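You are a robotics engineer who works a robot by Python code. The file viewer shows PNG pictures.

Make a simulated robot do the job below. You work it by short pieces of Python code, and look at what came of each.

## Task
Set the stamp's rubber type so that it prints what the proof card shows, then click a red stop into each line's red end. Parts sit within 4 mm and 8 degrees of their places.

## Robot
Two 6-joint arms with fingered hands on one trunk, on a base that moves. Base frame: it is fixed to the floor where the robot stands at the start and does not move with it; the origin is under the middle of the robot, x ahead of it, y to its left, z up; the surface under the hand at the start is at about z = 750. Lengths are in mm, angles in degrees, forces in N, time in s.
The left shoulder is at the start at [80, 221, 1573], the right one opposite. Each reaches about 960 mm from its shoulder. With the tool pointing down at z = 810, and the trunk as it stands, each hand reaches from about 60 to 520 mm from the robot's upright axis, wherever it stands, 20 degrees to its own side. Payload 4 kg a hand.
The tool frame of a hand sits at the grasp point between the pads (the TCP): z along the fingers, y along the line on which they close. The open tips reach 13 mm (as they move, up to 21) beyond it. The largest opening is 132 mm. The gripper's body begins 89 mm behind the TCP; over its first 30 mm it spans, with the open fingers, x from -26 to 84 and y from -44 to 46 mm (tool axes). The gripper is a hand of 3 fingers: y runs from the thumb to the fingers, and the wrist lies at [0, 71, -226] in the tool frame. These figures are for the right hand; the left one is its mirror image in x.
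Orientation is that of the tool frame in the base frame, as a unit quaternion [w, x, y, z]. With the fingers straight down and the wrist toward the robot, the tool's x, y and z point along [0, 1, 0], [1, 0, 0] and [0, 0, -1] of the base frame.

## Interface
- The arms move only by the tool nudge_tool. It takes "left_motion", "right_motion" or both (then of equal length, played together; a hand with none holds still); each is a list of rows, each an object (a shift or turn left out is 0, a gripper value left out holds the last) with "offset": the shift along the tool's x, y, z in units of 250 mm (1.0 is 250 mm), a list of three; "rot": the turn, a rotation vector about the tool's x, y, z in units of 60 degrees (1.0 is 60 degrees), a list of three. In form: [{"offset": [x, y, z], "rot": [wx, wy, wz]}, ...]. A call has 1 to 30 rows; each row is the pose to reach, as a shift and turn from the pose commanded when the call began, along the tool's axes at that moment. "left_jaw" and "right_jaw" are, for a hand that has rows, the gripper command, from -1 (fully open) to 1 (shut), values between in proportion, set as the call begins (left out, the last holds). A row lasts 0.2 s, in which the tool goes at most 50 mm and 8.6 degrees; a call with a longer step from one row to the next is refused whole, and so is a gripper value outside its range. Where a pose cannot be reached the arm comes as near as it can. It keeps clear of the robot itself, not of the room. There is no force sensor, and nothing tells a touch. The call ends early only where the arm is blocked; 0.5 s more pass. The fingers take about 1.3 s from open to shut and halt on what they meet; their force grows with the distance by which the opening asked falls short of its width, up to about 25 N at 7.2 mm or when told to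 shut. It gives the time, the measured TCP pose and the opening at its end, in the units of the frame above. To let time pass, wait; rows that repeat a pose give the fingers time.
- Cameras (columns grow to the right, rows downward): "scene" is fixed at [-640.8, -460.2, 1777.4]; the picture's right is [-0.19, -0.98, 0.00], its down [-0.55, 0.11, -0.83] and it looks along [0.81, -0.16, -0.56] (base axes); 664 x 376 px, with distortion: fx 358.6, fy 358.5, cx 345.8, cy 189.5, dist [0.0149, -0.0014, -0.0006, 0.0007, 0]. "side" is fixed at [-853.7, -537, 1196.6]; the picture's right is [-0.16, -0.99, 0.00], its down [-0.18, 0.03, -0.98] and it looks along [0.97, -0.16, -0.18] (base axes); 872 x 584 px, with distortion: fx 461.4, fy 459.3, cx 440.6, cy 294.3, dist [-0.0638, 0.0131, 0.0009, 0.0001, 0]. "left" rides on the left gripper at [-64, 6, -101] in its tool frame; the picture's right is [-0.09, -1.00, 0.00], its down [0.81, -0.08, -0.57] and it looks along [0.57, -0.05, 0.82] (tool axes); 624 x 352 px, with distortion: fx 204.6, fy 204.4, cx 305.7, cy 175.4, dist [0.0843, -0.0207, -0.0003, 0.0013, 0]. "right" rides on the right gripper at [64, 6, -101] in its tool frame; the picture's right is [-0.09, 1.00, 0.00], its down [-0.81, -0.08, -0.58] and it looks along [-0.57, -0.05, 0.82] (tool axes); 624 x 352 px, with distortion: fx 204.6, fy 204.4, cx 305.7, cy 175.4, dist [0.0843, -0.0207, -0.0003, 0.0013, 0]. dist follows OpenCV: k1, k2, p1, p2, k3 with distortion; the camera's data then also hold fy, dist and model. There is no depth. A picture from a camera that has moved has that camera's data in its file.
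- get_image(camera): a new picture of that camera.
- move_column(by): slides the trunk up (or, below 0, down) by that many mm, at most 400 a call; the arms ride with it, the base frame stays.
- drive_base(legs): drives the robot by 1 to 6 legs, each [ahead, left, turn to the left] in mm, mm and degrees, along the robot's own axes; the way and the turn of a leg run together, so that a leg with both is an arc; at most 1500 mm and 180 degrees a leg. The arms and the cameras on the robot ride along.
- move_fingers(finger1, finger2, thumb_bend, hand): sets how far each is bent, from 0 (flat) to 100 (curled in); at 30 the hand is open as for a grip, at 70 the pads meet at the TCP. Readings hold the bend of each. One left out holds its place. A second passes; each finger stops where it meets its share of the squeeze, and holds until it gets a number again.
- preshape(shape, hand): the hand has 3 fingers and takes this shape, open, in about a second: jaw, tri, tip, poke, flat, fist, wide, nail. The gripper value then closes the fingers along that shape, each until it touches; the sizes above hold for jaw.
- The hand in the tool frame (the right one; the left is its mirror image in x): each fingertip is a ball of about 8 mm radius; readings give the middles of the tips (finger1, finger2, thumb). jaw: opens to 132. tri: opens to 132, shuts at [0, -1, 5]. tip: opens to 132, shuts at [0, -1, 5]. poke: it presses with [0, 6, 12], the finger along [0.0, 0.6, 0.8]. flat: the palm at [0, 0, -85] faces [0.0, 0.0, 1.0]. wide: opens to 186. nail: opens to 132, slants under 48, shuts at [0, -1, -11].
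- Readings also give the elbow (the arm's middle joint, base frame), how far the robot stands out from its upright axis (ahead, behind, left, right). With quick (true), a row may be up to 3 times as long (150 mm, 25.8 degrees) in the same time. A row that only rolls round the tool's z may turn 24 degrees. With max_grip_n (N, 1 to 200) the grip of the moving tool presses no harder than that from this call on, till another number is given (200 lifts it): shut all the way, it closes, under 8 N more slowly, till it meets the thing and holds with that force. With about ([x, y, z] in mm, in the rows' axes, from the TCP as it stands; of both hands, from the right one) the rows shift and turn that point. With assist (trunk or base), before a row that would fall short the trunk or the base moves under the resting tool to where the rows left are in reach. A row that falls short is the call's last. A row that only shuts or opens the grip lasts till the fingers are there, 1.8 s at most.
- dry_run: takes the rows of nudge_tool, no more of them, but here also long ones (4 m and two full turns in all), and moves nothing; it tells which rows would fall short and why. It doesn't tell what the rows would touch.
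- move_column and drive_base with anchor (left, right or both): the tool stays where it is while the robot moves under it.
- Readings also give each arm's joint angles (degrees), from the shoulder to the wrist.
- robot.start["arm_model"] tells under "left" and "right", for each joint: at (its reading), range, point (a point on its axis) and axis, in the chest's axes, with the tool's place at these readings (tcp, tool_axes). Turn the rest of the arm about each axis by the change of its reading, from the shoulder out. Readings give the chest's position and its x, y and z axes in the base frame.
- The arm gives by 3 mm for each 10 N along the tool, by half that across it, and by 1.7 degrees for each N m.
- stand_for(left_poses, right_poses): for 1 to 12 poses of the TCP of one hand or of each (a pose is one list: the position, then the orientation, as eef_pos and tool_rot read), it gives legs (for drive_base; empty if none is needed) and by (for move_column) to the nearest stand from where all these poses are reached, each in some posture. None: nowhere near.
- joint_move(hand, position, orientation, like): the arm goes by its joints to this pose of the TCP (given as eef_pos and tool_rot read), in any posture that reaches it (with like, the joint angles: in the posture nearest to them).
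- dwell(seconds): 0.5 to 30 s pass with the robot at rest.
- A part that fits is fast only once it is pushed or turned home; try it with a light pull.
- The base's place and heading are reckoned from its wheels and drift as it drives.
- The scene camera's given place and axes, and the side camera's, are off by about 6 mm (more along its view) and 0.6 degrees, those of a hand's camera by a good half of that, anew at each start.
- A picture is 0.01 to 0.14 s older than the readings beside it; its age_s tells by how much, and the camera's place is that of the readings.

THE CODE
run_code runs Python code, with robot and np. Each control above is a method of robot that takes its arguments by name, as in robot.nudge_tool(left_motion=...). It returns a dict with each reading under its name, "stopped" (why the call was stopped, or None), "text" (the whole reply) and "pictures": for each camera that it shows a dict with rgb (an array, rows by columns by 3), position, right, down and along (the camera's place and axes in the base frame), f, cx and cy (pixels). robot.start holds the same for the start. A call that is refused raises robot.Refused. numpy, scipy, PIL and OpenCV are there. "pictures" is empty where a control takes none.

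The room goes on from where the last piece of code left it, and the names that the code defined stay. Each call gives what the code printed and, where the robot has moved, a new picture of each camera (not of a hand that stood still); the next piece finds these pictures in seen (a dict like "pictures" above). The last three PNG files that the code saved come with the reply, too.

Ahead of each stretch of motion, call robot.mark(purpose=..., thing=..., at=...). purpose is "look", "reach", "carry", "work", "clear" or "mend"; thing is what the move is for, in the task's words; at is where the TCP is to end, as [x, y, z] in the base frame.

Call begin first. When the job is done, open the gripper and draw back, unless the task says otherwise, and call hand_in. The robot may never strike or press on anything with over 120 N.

Request:
begin()

```text
The code runs in /workdir/runs/start0.
clock: 0.0
left_eef_pos: [727.8, 220.6, 1042.8]
left_tool_rot: [0.175, 0.685, 0.685, 0.175]
left_grip_width: 131.8
left_shape: jaw
left_bend: [30.0, 30.0, 30.0]
left_fingertips: [[-11.6, 73.9, 5.2], [11.7, 74.4, 5.1], [0.4, -74.7, 3.8]]
left_joint angles: [0.0, 36.6, 0.0, 56.7, 0.0, -104.5, 0.0]
left_elbow: [334.3, 219.0, 1293.6]
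right_eef_pos: [598.5, -122.8, 965.5]
right_tool_rot: [-0.001, 0.707, 0.707, 0.0]
right_grip_width: 131.9
right_shape: jaw
right_bend: [30.0, 30.0, 30.0]
right_fingertips: [[12.4, 73.4, 5.0], [-12.5, 74.2, 5.1], [-0.1, -75.2, 4.1]]
right_joint angles: [-9.5, 39.9, 0.0, 36.8, 6.8, -116.0, 10.3]
right_elbow: [342.8, -175.9, 1308.9]
trunk travel left (down, up): [-825.0, 15.0]
robot x, y, heading: [3.8, -2.1, 0.2]
stands out: [807.0, 290.0, 293.0, 303.0]
chest position: [5.7, 0.4, 1572.9]
chest axes: [[1.0, 0.0, -0.0036], [0.0, 1.0, -0.0003], [0.0036, 0.0003, 1.0]]
at 0 s; pictures: scene, right, left, side
```

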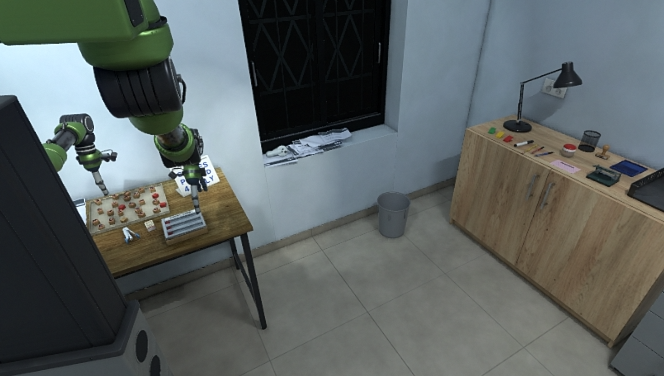

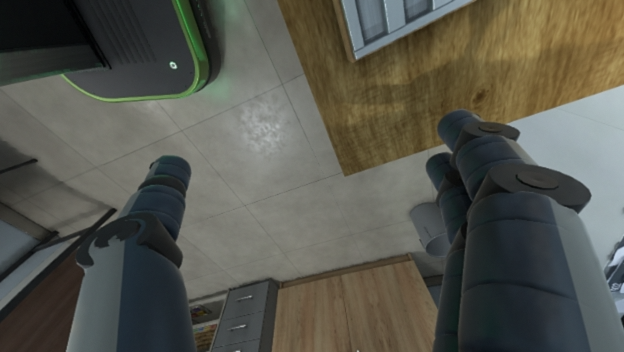

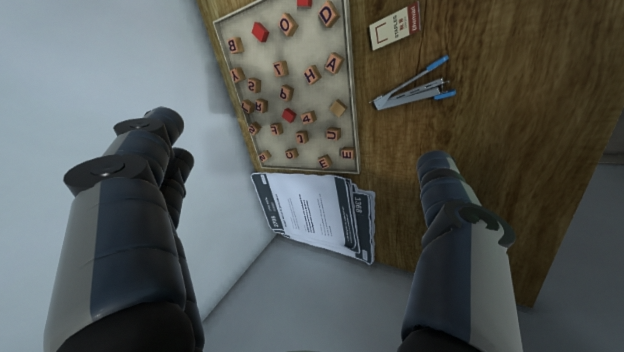

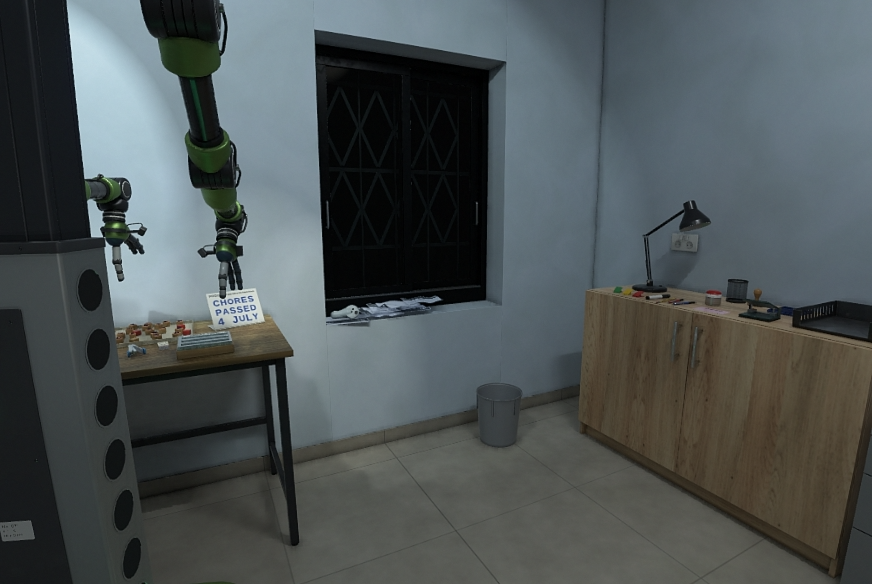

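```python
from PIL import Image
import cv2, json
print(robot.start.keys())
print(robot.start['arm_model'])
P=robot.start['pictures']
for k,v in P.items():
    print(k,{a:b for a,b in v.items() if a!='rgb'})
def crop(rgb,box,s,name):
    im=Image.fromarray(np.asarray(rgb).astype(np.uint8)).crop(box)
    im=im.resize((im.width*s,im.height*s),Image.BICUBIC); im.save(name)
crop(P['scene']['rgb'],(60,140,260,280),6,'a.png')
crop(P['side']['rgb'],(100,270,300,380),6,'b.png')
crop(P['left']['rgb'],(190,0,470,200),5,'c.png')
```

```text
dict_keys(['stopped', 'text', 'clock', 'left_eef_pos', 'left_tool_rot', 'left_grip_width', 'left_shape', 'left_bend', 'left_fingertips', 'left_joint angles', 'left_elbow', 'right_eef_pos', 'right_tool_rot', 'right_grip_width', 'right_shape', 'right_bend', 'right_fingertips', 'right_joint angles', 'right_elbow', 'trunk travel left (down, up)', 'robot x, y, heading', 'stands out', 'chest position', 'chest axes', 'pictures', 'arm_model'])
{'left': {'at': [0.0, 36.64, 0.0, 56.69, 0.0, -104.54, 0.0], 'range': [[-107.0, 107.0], [-66.0, 124.0], [0.0, 0.0], [2.0, 147.0], [-164.0, 164.0], [-115.0, 115.0], [-172.0, 172.0]], 'point': [[73.9, 220.4, 104.1], [74.3, 220.4, 0.5], [141.8, 220.4, -89.6], [329.5, 220.5, -276.8], [441.1, 220.5, -308.0], [673.2, 220.4, -293.6], [659.9, 220.5, -362.3]], 'axis': [[-0.0036, -0.0003, 1.0], [0.0, -1.0, -0.0003], [0.0, 0.0, 0.0], [0.0, -1.0, -0.0003], [-0.9981, 0.0001, -0.0618], [0.0, -1.0, -0.0003], [0.1908, -0.0003, 0.9816]], 'slides': [False, False, False, False, False, False, False], 'tcp': [720.8, 220.5, -525.2], 'tool_axes': [[0.0, 1.0, 0.0003], [0.8746, -0.0002, 0.4848], [0.4848, 0.0002, -0.8746]]}, 'right': {'at': [-9.51, 39.86, 0.0, 36.79, 6.76, -115.96, 10.29], 'range': [[-107.0, 107.0], [-66.0, 124.0], [0.0, 0.0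], [2.0, 147.0], [-164.0, 164.0], [-115.0, 115.0], [-172.0, 172.0]], 'point': [[73.9, -221.3, 104.0], [74.3, -221.3, 0.4], [145.7, -209.3, -85.7], [341.0, -176.7, -262.2], [437.6, -160.5, -324.1], [660.9, -123.1, -377.0], [616.3, -123.1, -430.9]], 'axis': [[0.0036, 0.0003, -1.0], [0.1652, -0.9863, 0.0003], [0.0, 0.0, 0.0], [0.1652, -0.9863, 0.0003], [0.9604, 0.1608, -0.2275], [0.1377, -0.9839, -0.1143], [-0.6382, 0.0001, -0.7699]], 'slides': [False, False, False, False, False, False, False], 'tcp': [591.6, -123.1, -603.0], 'tool_axes': [[-0.0001, 1.0, 0.0003], [1.0, 0.0001, 0.006], [0.006, 0.0003, -1.0]]}}
scene {'position': array([-640.8, -460.2, 1777.4]), 'right': array([-0.1949, -0.9808,  0.    ]), 'down': array([-0.5509,  0.1095, -0.8274]), 'along': array([ 0.8115, -0.1613, -0.5617]), 'f': 358.6, 'cx': 345.8, 'cy': 189.5, 'fy': 358.5, 'dist': array([ 0.0149, -0.0014, -0.0006,  0.0007,  0.    ]), 'model': 'radial', 'age_s': 0.086}
right {'position': array([ 605.8,  -57.7, 1065.1]), 'right': array([ 9.957e-01, -9.250e-02, -6.000e-04]), 'down': array([-0.0752, -0.8136,  0.5766]), 'along': array([-0.0538, -0.574 , -0.8171]), 'f': 204.6, 'cx': 305.7, 'cy': 175.4, 'fy': 204.4, 'dist': array([ 0.0843, -0.0207, -0.0003,  0.0013,  0.    ]), 'model': 'radial', 'age_s': 0.034}
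left {'position': array([ 685.4,  156.6, 1133.1]), 'right': array([-0.8752, -0.0946, -0.4744]), 'down': array([-0.3416,  0.8151,  0.4678]), 'along': array([ 0.3424,  0.5715, -0.7457]), 'f': 204.6, 'cx': 305.7, 'cy': 175.4, 'fy': 204.4, 'dist': array([ 0.0843, -0.0207, -0.0003,  0.0013,  0.    ]), 'model': 'radial', 'age_s': 0.031}
side {'position': array([-853.7, -537. , 1196.6]), 'right': array([-0.1615, -0.9869,  0.    ]), 'down': array([-0.1753,  0.0287, -0.9841]), 'along': array([ 0.9712, -0.1589, -0.1776]), 'f': 461.4, 'cx': 440.6, 'cy': 294.3, 'fy': 459.3, 'dist': array([-0.0638,  0.0131,  0.0009,  0.0001,  0.    ]), 'model': 'radial', 'age_s': 0.114}
at 0 s; pictures: a.png, b.png, c.png
```

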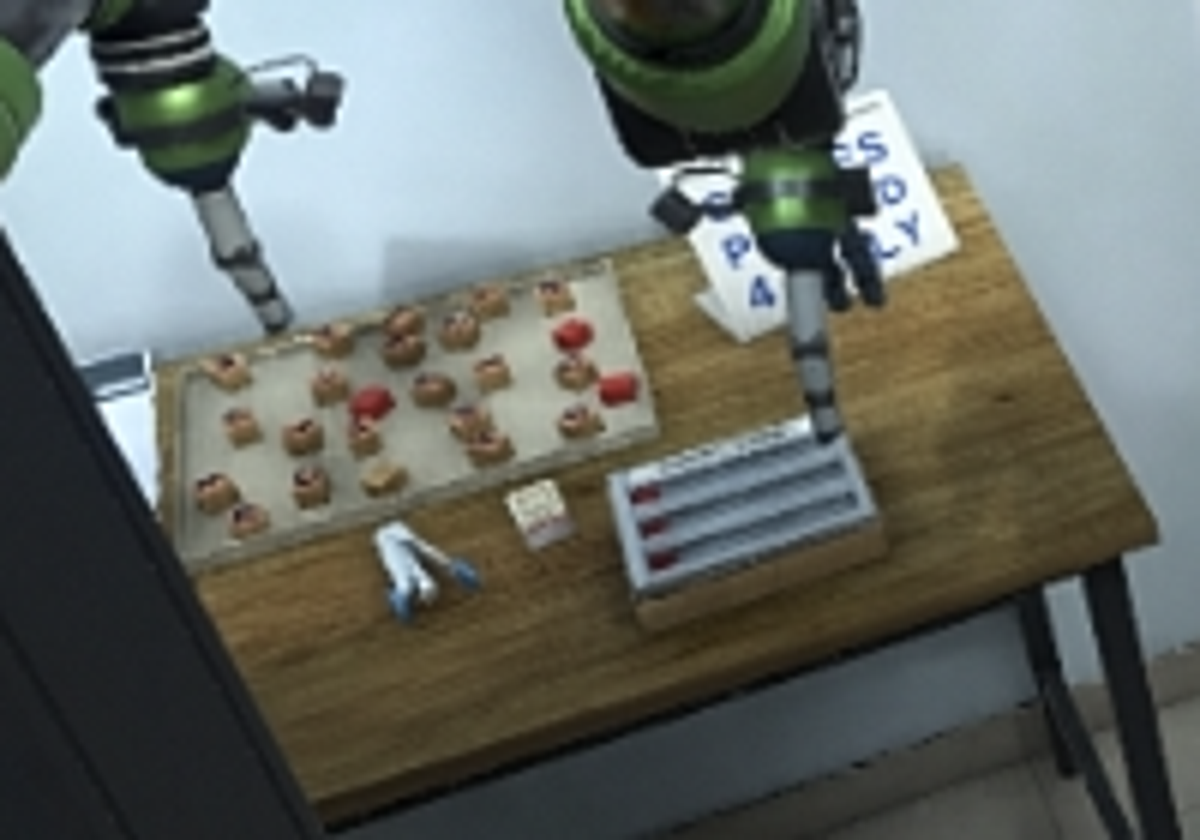

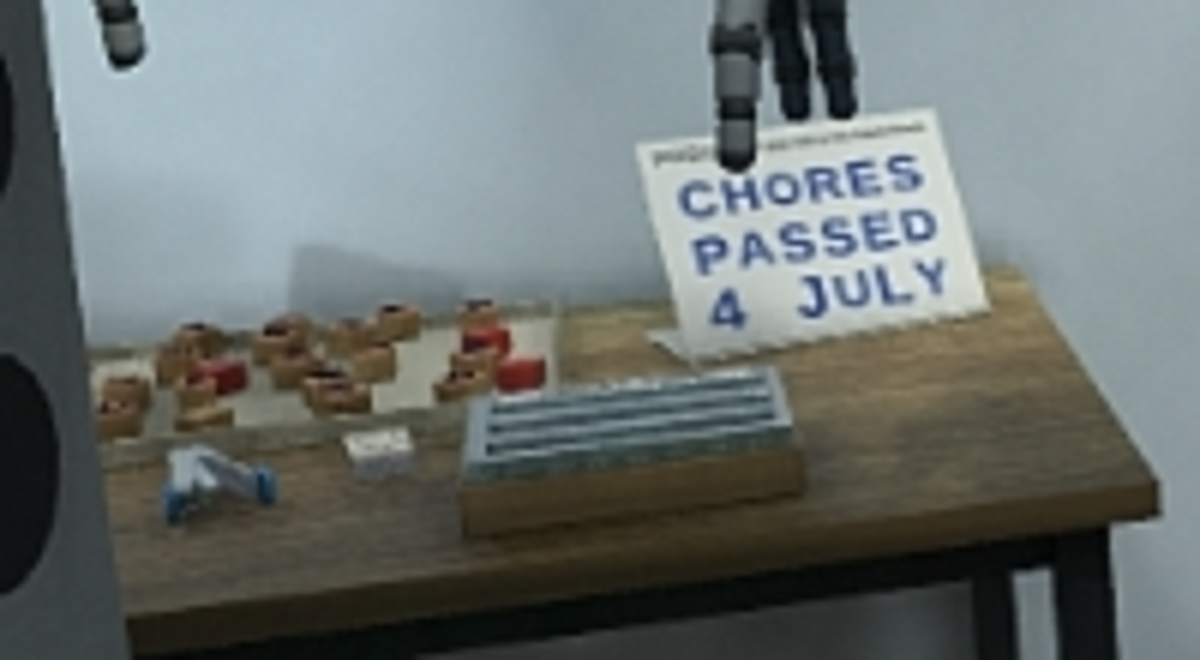

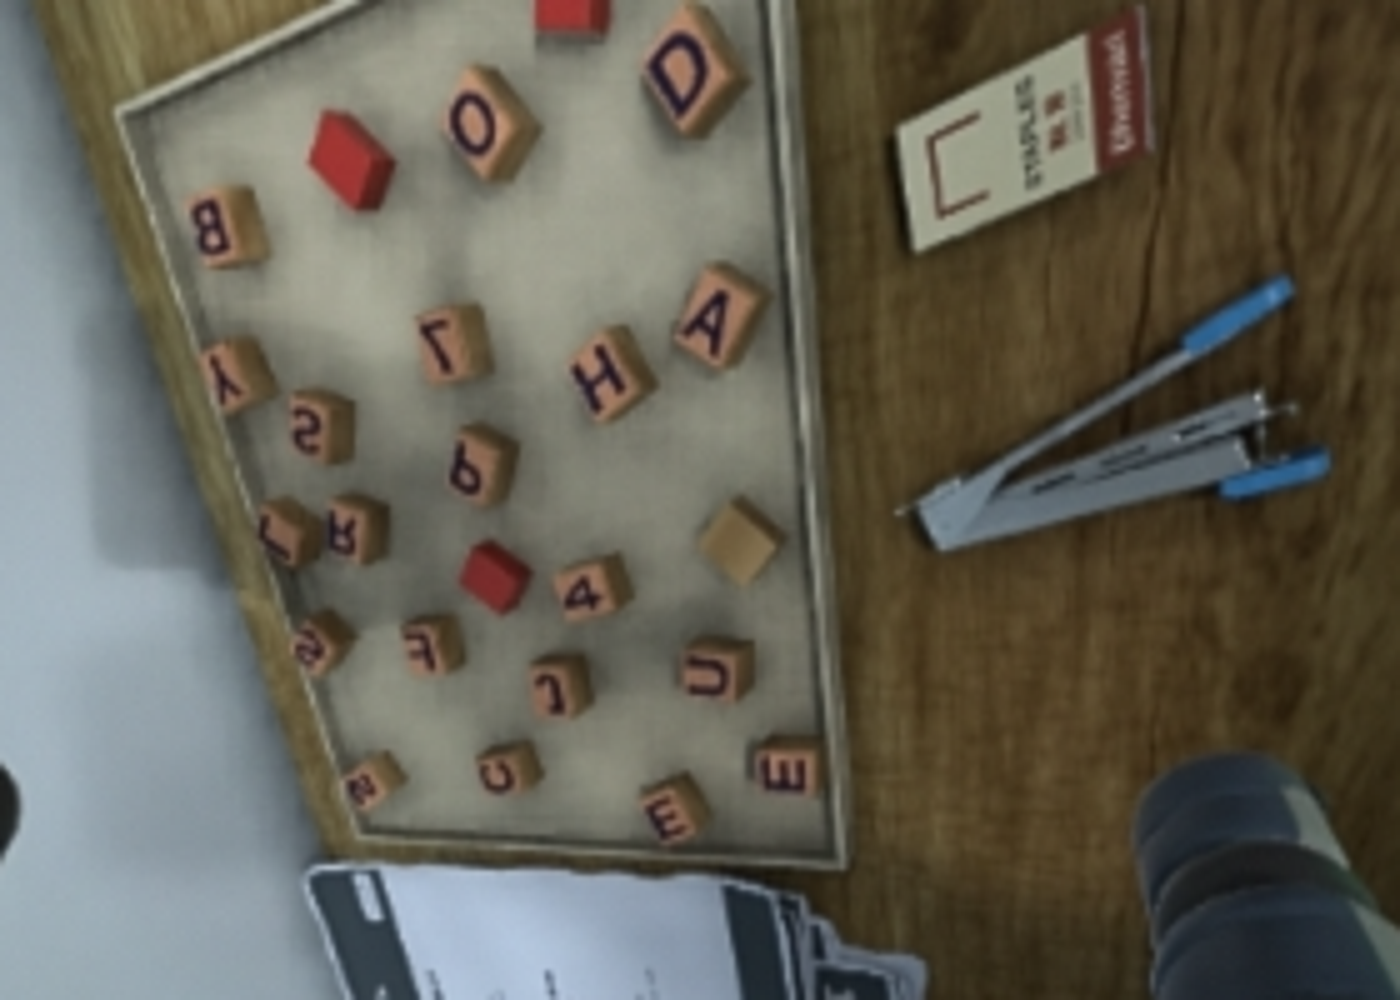

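```python
from scipy.spatial.transform import Rotation as Rot
def camR(c):
    R=np.stack([c['right'],c['down'],c['along']],1).astype(float)
    u,s,vt=np.linalg.svd(R); return u@vt
def proj(c,X):
    X=np.asarray(X,float); sh=X.shape[:-1]; X=X.reshape(-1,3)
    p=(X-np.asarray(c['position']))@camR(c)
    x=p[:,0]/p[:,2]; y=p[:,1]/p[:,2]
    k1,k2,p1,p2,k3=c['dist']; r2=x*x+y*y
    d=1+k1*r2+k2*r2**2+k3*r2**3
    xd=x*d+2*p1*x*y+p2*(r2+2*x*x); yd=y*d+p1*(r2+2*y*y)+2*p2*x*y
    uv=np.stack([c['f']*xd+c['cx'],c['fy']*yd+c['cy']],1)
    uv[(p[:,2]<=1)|(r2>4.2)]=-1e4
    return uv.reshape(sh+(2,))
def ray(c,uv):
    uv=np.asarray(uv,float).reshape(-1,1,2)
    K=np.array([[c['f'],0,c['cx']],[0,c['fy'],c['cy']],[0,0,1]])
    n=cv2.undistortPointsIter(uv,K,np.asarray(c['dist'],float),None,None,(3,100,1e-9)).reshape(-1,2)
    d=np.c_[n,np.ones(len(n))]@camR(c).T
    return d/np.linalg.norm(d,axis=1,keepdims=True)
def onz(c,uv,z):
    d=ray(c,uv); o=np.asarray(c['position'],float)
    return o+d*((z-o[2])/d[:,2])[:,None]
def tri(obs):
    A=np.zeros((3,3));b=np.zeros(3)
    for c,uv in obs:
        d=ray(c,uv)[0];M=np.eye(3)-np.outer(d,d);A+=M;b+=M@np.asarray(c['position'])
    X=np.linalg.solve(A,b)
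    return X,[np.round(proj(c,X)-np.asarray(uv),1) for c,uv in obs]
def ortho(c,x0,x1,y0,y1,z,s=3,name=None,grid=50):
    # up = +x, left = +y
    xs=x1-(np.arange(int((x1-x0)*s))+.5)/s; ys=y1-(np.arange(int((y1-y0)*s))+.5)/s
    X=np.stack(np.meshgrid(xs,ys,indexing='ij')+[np.full((len(xs),len(ys)),z)],-1) if isinstance(np.meshgrid(xs,ys),list) else np.stack(list(np.meshgrid(xs,ys,indexing='ij'))+[np.full((len(xs),len(ys)),z)],-1)
    uv=proj(c,X).astype(np.float32)
    im=cv2.remap(np.asarray(c['rgb']).astype(np.uint8),uv[...,0],uv[...,1],cv2.INTER_CUBIC)
    out=im.copy()
    if grid:
        for x in np.arange(np.ceil(x0/grid)*grid,x1,grid):
            r=int((x1-x)*s); cv2.line(out,(0,r),(12,r),(255,255,0),1); cv2.putText(out,str(int(x)),(14,r+4),0,0.45,(255,255,0),1)
            for y in np.arange(np.ceil(y0/grid)*grid,y1,grid):
                cv2.drawMarker(out,(int((y1-y)*s),r),(0,255,255),cv2.MARKER_CROSS,7,1)
        for y in np.arange(np.ceil(y0/grid)*grid,y1,grid):
            q=int((y1-y)*s); cv2.line(out,(q,0),(q,12),(255,255,0),1); cv2.putText(out,str(int(y)),(q-12,26),0,0.45,(255,255,0),1)
    if name: Image.fromarray(out).save(name)
    return im
ortho(P['scene'],400,1000,-300,550,760,1.5,'a.png')
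ortho(P['left'],550,950,50,550,765,2.5,'b.png')
ortho(P['right'],450,800,-300,50,785,3,'c.png')
```

```text
at 0 s; pictures: a.png, b.png, c.png
```

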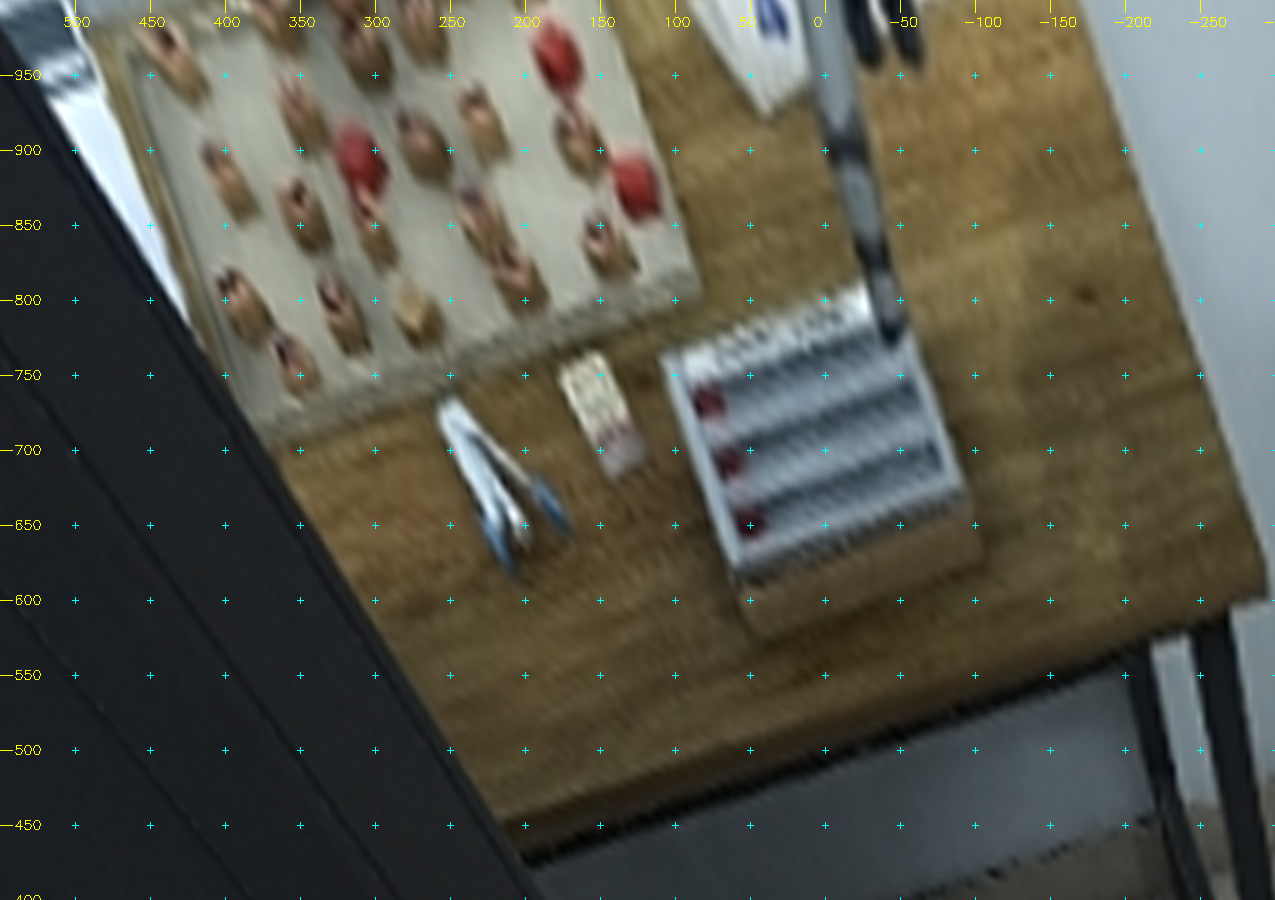

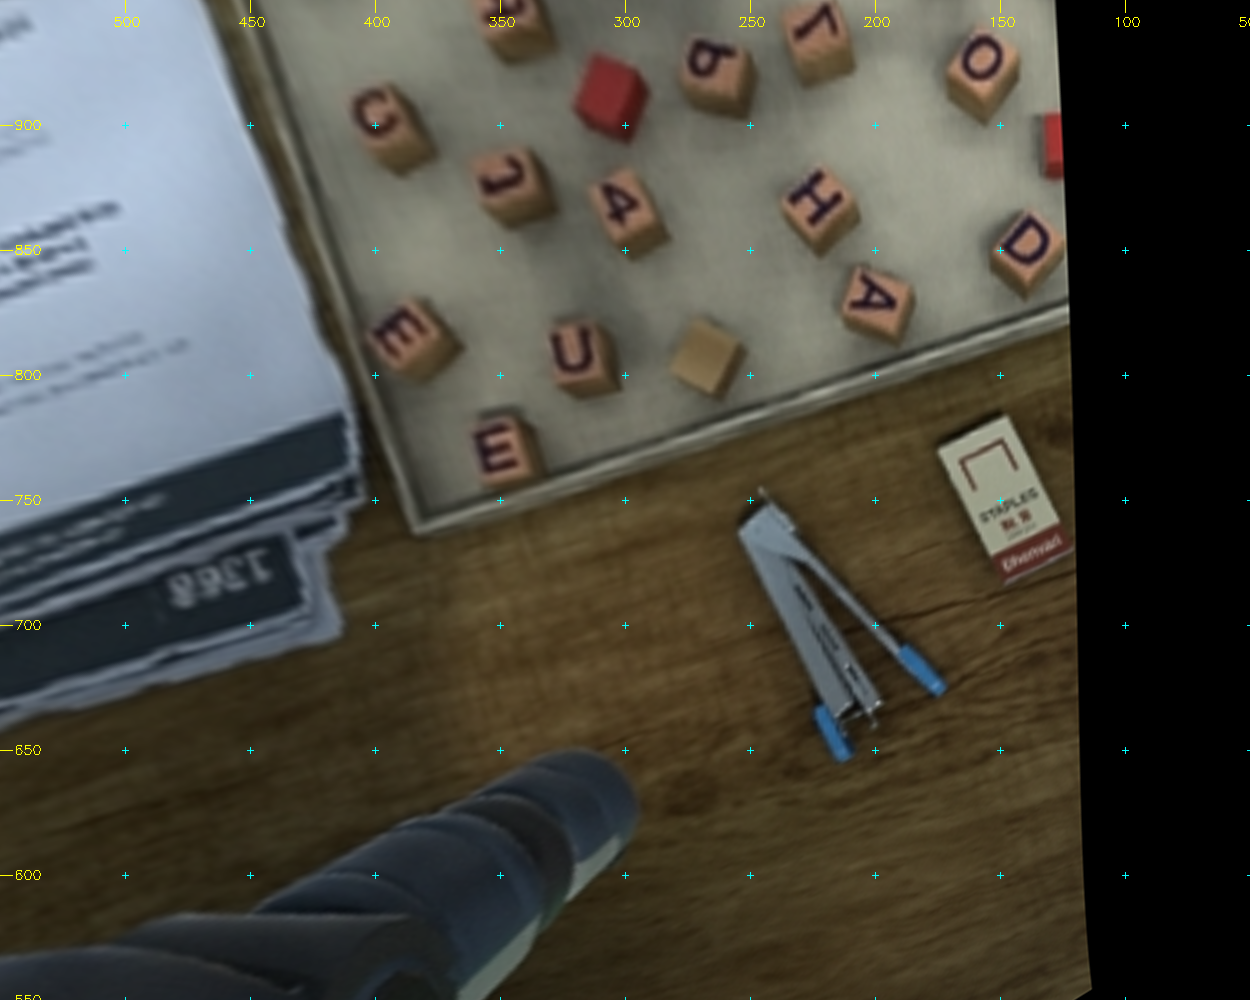

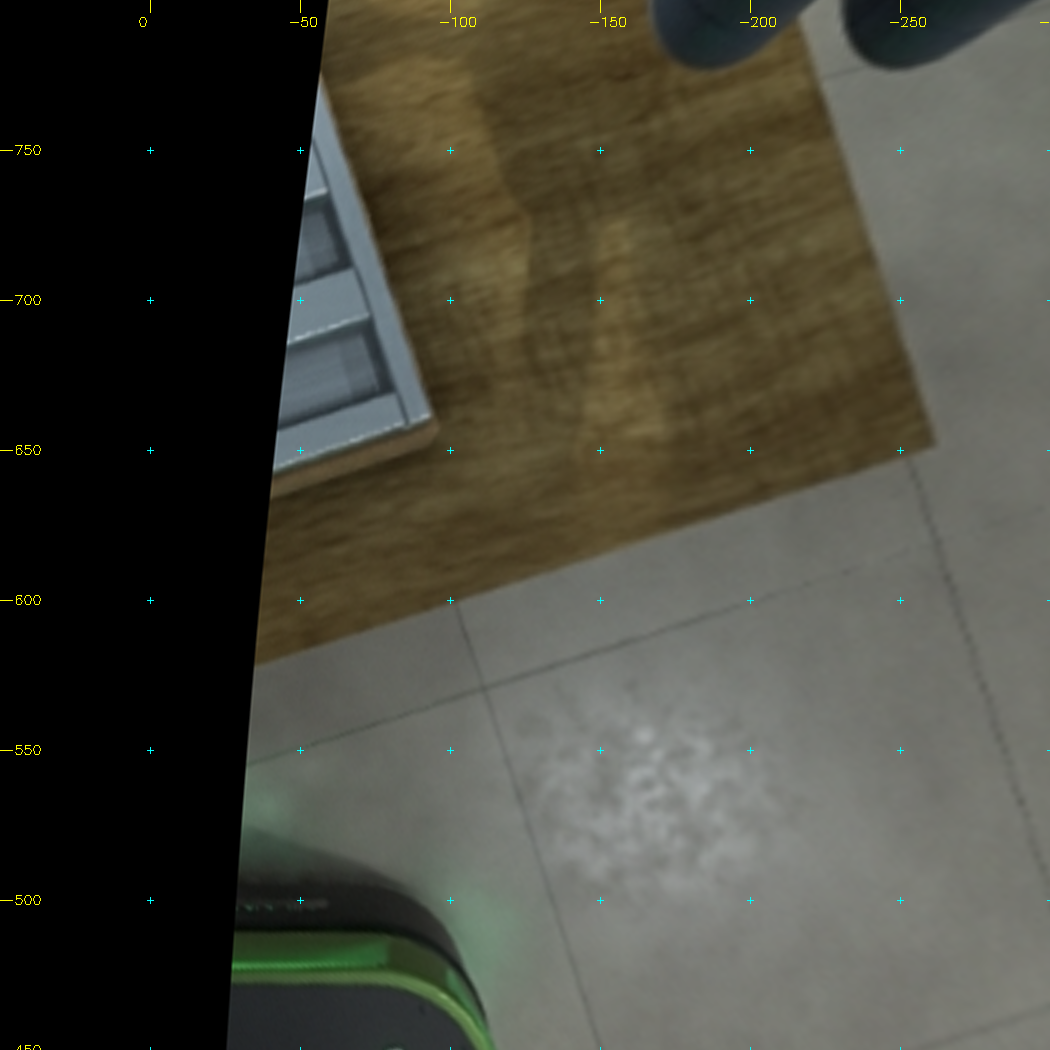

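```python
AM=robot.start['arm_model']
def q2R(q): q=np.asarray(q,float); return Rot.from_quat([q[1],q[2],q[3],q[0]]).as_matrix()
def R2q(R): x,y,z,w=Rot.from_matrix(R).as_quat(); return [float(w),float(x),float(y),float(z)]
def rodr(a,t):
    K=np.array([[0,-a[2],a[1]],[a[2],0,-a[0]],[-a[1],a[0],0]]); return np.eye(3)+np.sin(t)*K+(1-np.cos(t))*K@K
def fk(h,q,full=False):
    m=AM[h]; R=np.eye(3); t=np.zeros(3); pts=[];axs=[]
    for i in range(7):
        a=np.array(m['axis'][i],float); p=np.array(m['point'][i],float)
        pts.append(R@p+t); 
        if np.linalg.norm(a)<.5: axs.append(a); continue
        a=a/np.linalg.norm(a); axs.append(R@a)
        Ri=rodr(a,np.radians(q[i]-m['at'][i])); t=t+R@(p-Ri@p); R=R@Ri
    T=np.array(m['tool_axes']).T
    o=(R@np.array(m['tcp'])+t, R@T)
    return o+(np.array(pts),np.array(axs)) if full else o
for h in ('left','right'):
    q=robot.start[h+'_joint angles']; p,R=fk(h,q)
    C=np.array(robot.start['chest axes']).T
    print(h,C@p+robot.start['chest position'],robot.start[h+'_eef_pos']); print(np.round(C@R,3)); print(np.round(q2R(robot.start[h+'_tool_rot']),3))
    p,R,pts,axs=fk(h,[0]*7,True); print(np.round(pts),np.round(axs,2),np.round(p),np.round(R,2))
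crop(P['scene']['rgb'],(0,80,330,376),3,'a.png')
crop(P['side']['rgb'],(0,170,340,584),3,'b.png')
ortho(P['left'],700,1200,50,600,765,2.2,'c.png')
```

```text
left [ 724.44594436  220.74244    1044.68981055] [727.8, 220.6, 1042.8]
[[ 0.     0.876  0.482]
 [ 1.    -0.    -0.   ]
 [ 0.     0.482 -0.876]]
[[ 0.     0.877  0.48 ]
 [ 1.     0.     0.   ]
 [ 0.     0.48  -0.877]]
[[  74.  220.  104.]
 [  74.  220.    0.]
 [  75.  220. -112.]
 [ 114.  221. -374.]
 [  76.  221. -484.]
 [  77.  221. -716.]
 [  77.  221. -786.]] [[-0. -0.  1.]
 [ 0. -1. -0.]
 [ 0.  0.  0.]
 [-0. -1. -0.]
 [-0. -0.  1.]
 [ 0. -1. -0.]
 [-0. -0.  1.]] [ 169.  221. -934.] [[-0.    0.76  0.65]
 [ 1.   -0.    0.  ]
 [ 0.    0.65 -0.76]]
right [ 595.44133549 -122.77179892  968.27378893] [598.5, -122.8, 965.5]
[[ 0.     1.     0.002]
 [ 1.    -0.     0.001]
 [ 0.001  0.002 -1.   ]]
[[ 0.     1.    -0.001]
 [ 1.     0.     0.001]
 [ 0.001 -0.001 -1.   ]]
[[  74. -221.  104.]
 [  74. -221.    0.]
 [  75. -221. -112.]
 [ 114. -221. -374.]
 [  76. -221. -484.]
 [  77. -221. -717.]
 [  77. -221. -787.]] [[ 0.  0. -1.]
 [-0. -1. -0.]
 [ 0.  0.  0.]
 [-0. -1. -0.]
 [ 0.  0. -1.]
 [ 0. -1. -0.]
 [ 0.  0. -1.]] [ 168. -221. -934.] [[ 0.    0.76  0.65]
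 [ 1.   -0.    0.  ]
 [ 0.    0.65 -0.76]]
at 0 s; pictures: a.png, b.png, c.png
```

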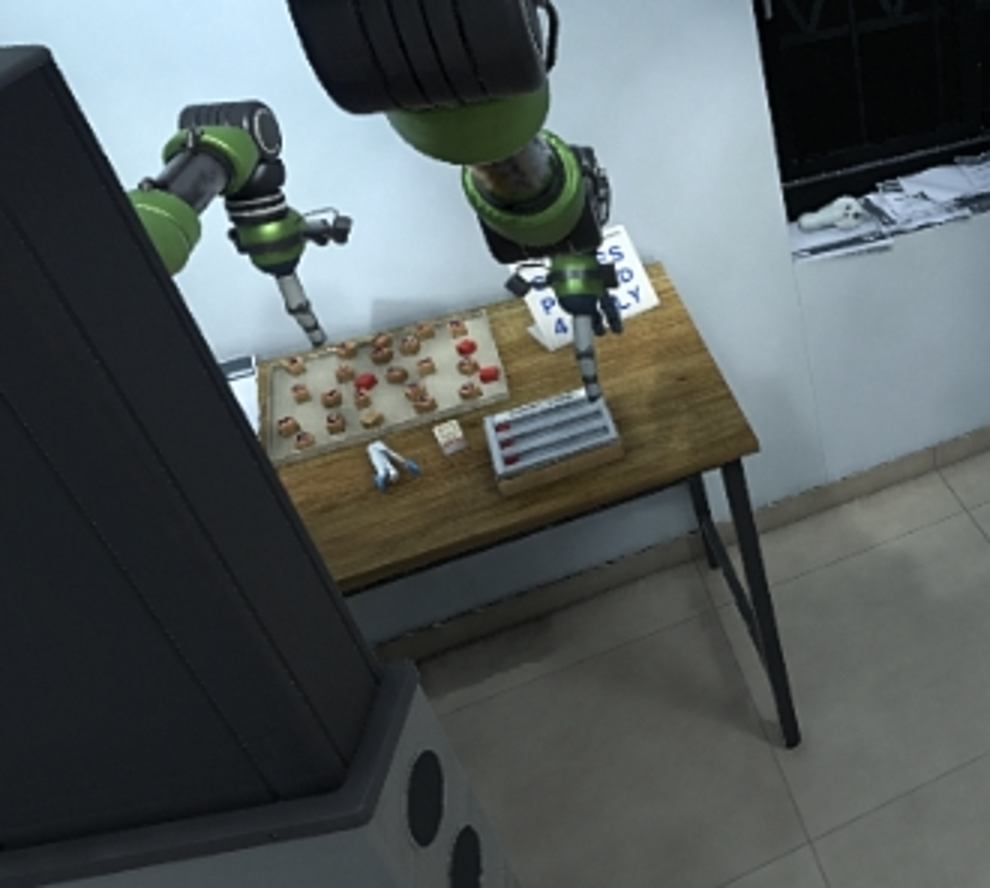

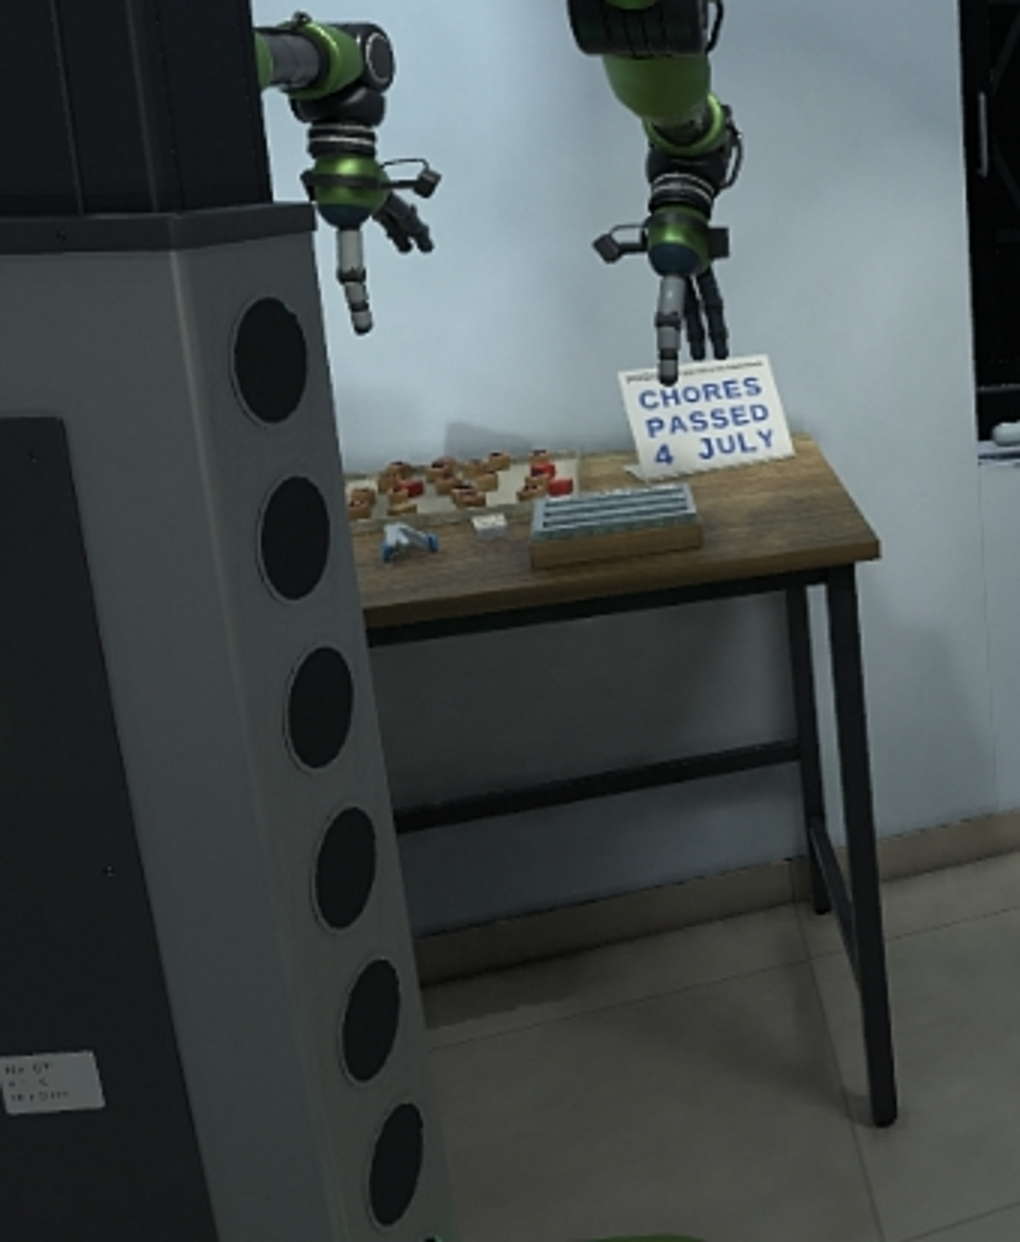

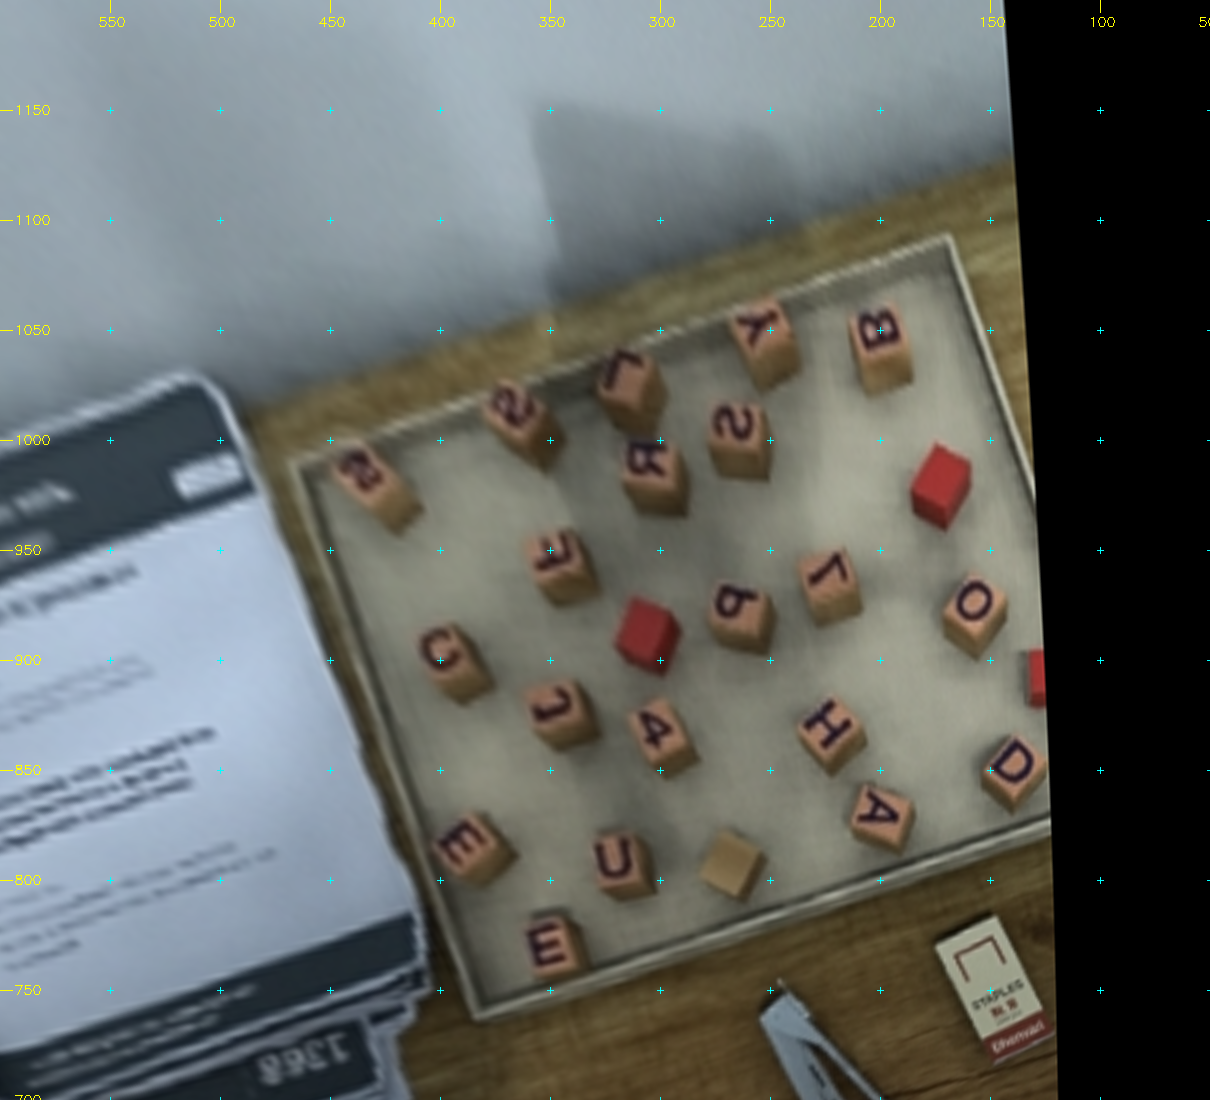

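```python
np.set_printoptions(precision=2,suppress=True,linewidth=200)
S,D,L,Rr=P['scene'],P['side'],P['left'],P['right']
sc=lambda x,y:(x/3-.5,80+y/3-.5); sd=lambda x,y:(x/3-.5,170+y/3-.5)
print('table FR',tri([(S,sc(759,442)),(D,sd(879,541)),(Rr,(344.5,175.5))]))
print('table BR',tri([(S,sc(662,263)),(D,sd(806,433))]))
print('leg foot',tri([(S,sc(793,745)),(D,sd(884,1124))]))
print('col top corner',tri([(S,sc(415,668)),(D,sd(315,205))]))
print('col top corner2',tri([(S,sc(365,808)),(D,sd(175,214))]))
print('wall foot scene',onz(S,[sc(430,688),sc(680,565),sc(990,455),(330,228),(450,185)],0))
print('wall foot side',onz(D,[sd(430,985),sd(790,903),sd(1015,853),(400,437)],0))
crop(S['rgb'],(100,220,340,376),5,'a.png')
crop(D['rgb'],(100,400,420,584),4,'b.png')
crop(L['rgb'],(150,0,624,352),3,'c.png')
```

```text
table FR (array([ 655.65, -290.75,  743.09]), [array([-0.3, -1.6]), array([0.2, 1.6]), array([-1.6,  0. ])])
table BR (array([1180.93, -111.11,  760.29]), [array([ 0., -0.]), array([-0.,  0.])])
leg foot (array([ 638.18, -251.37,   28.23]), [array([-0.1,  0.1]), array([ 0.2, -0.1])])
col top corner (array([ -75.33, -130.61, 1160.38]), [array([ 0.4, -0.2]), array([-0.6, -0. ])])
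col top corner2 (array([-184.14, -129.21, 1162.62]), [array([-0.7,  0.3]), array([1., 0.])])
wall foot scene [[  929.9    449.25     0.  ]
 [ 1170.04    -6.61     0.  ]
 [ 1402.7   -741.09     0.  ]
 [ 1438.2   -750.62    -0.  ]
 [ 1815.16 -1901.58     0.  ]]
wall foot side [[1045.8   441.91    0.  ]
 [1204.6   -27.01    0.  ]
 [1311.79 -369.41    0.  ]
 [1441.95 -691.34    0.  ]]
at 0 s; pictures: a.png, b.png, c.png
```

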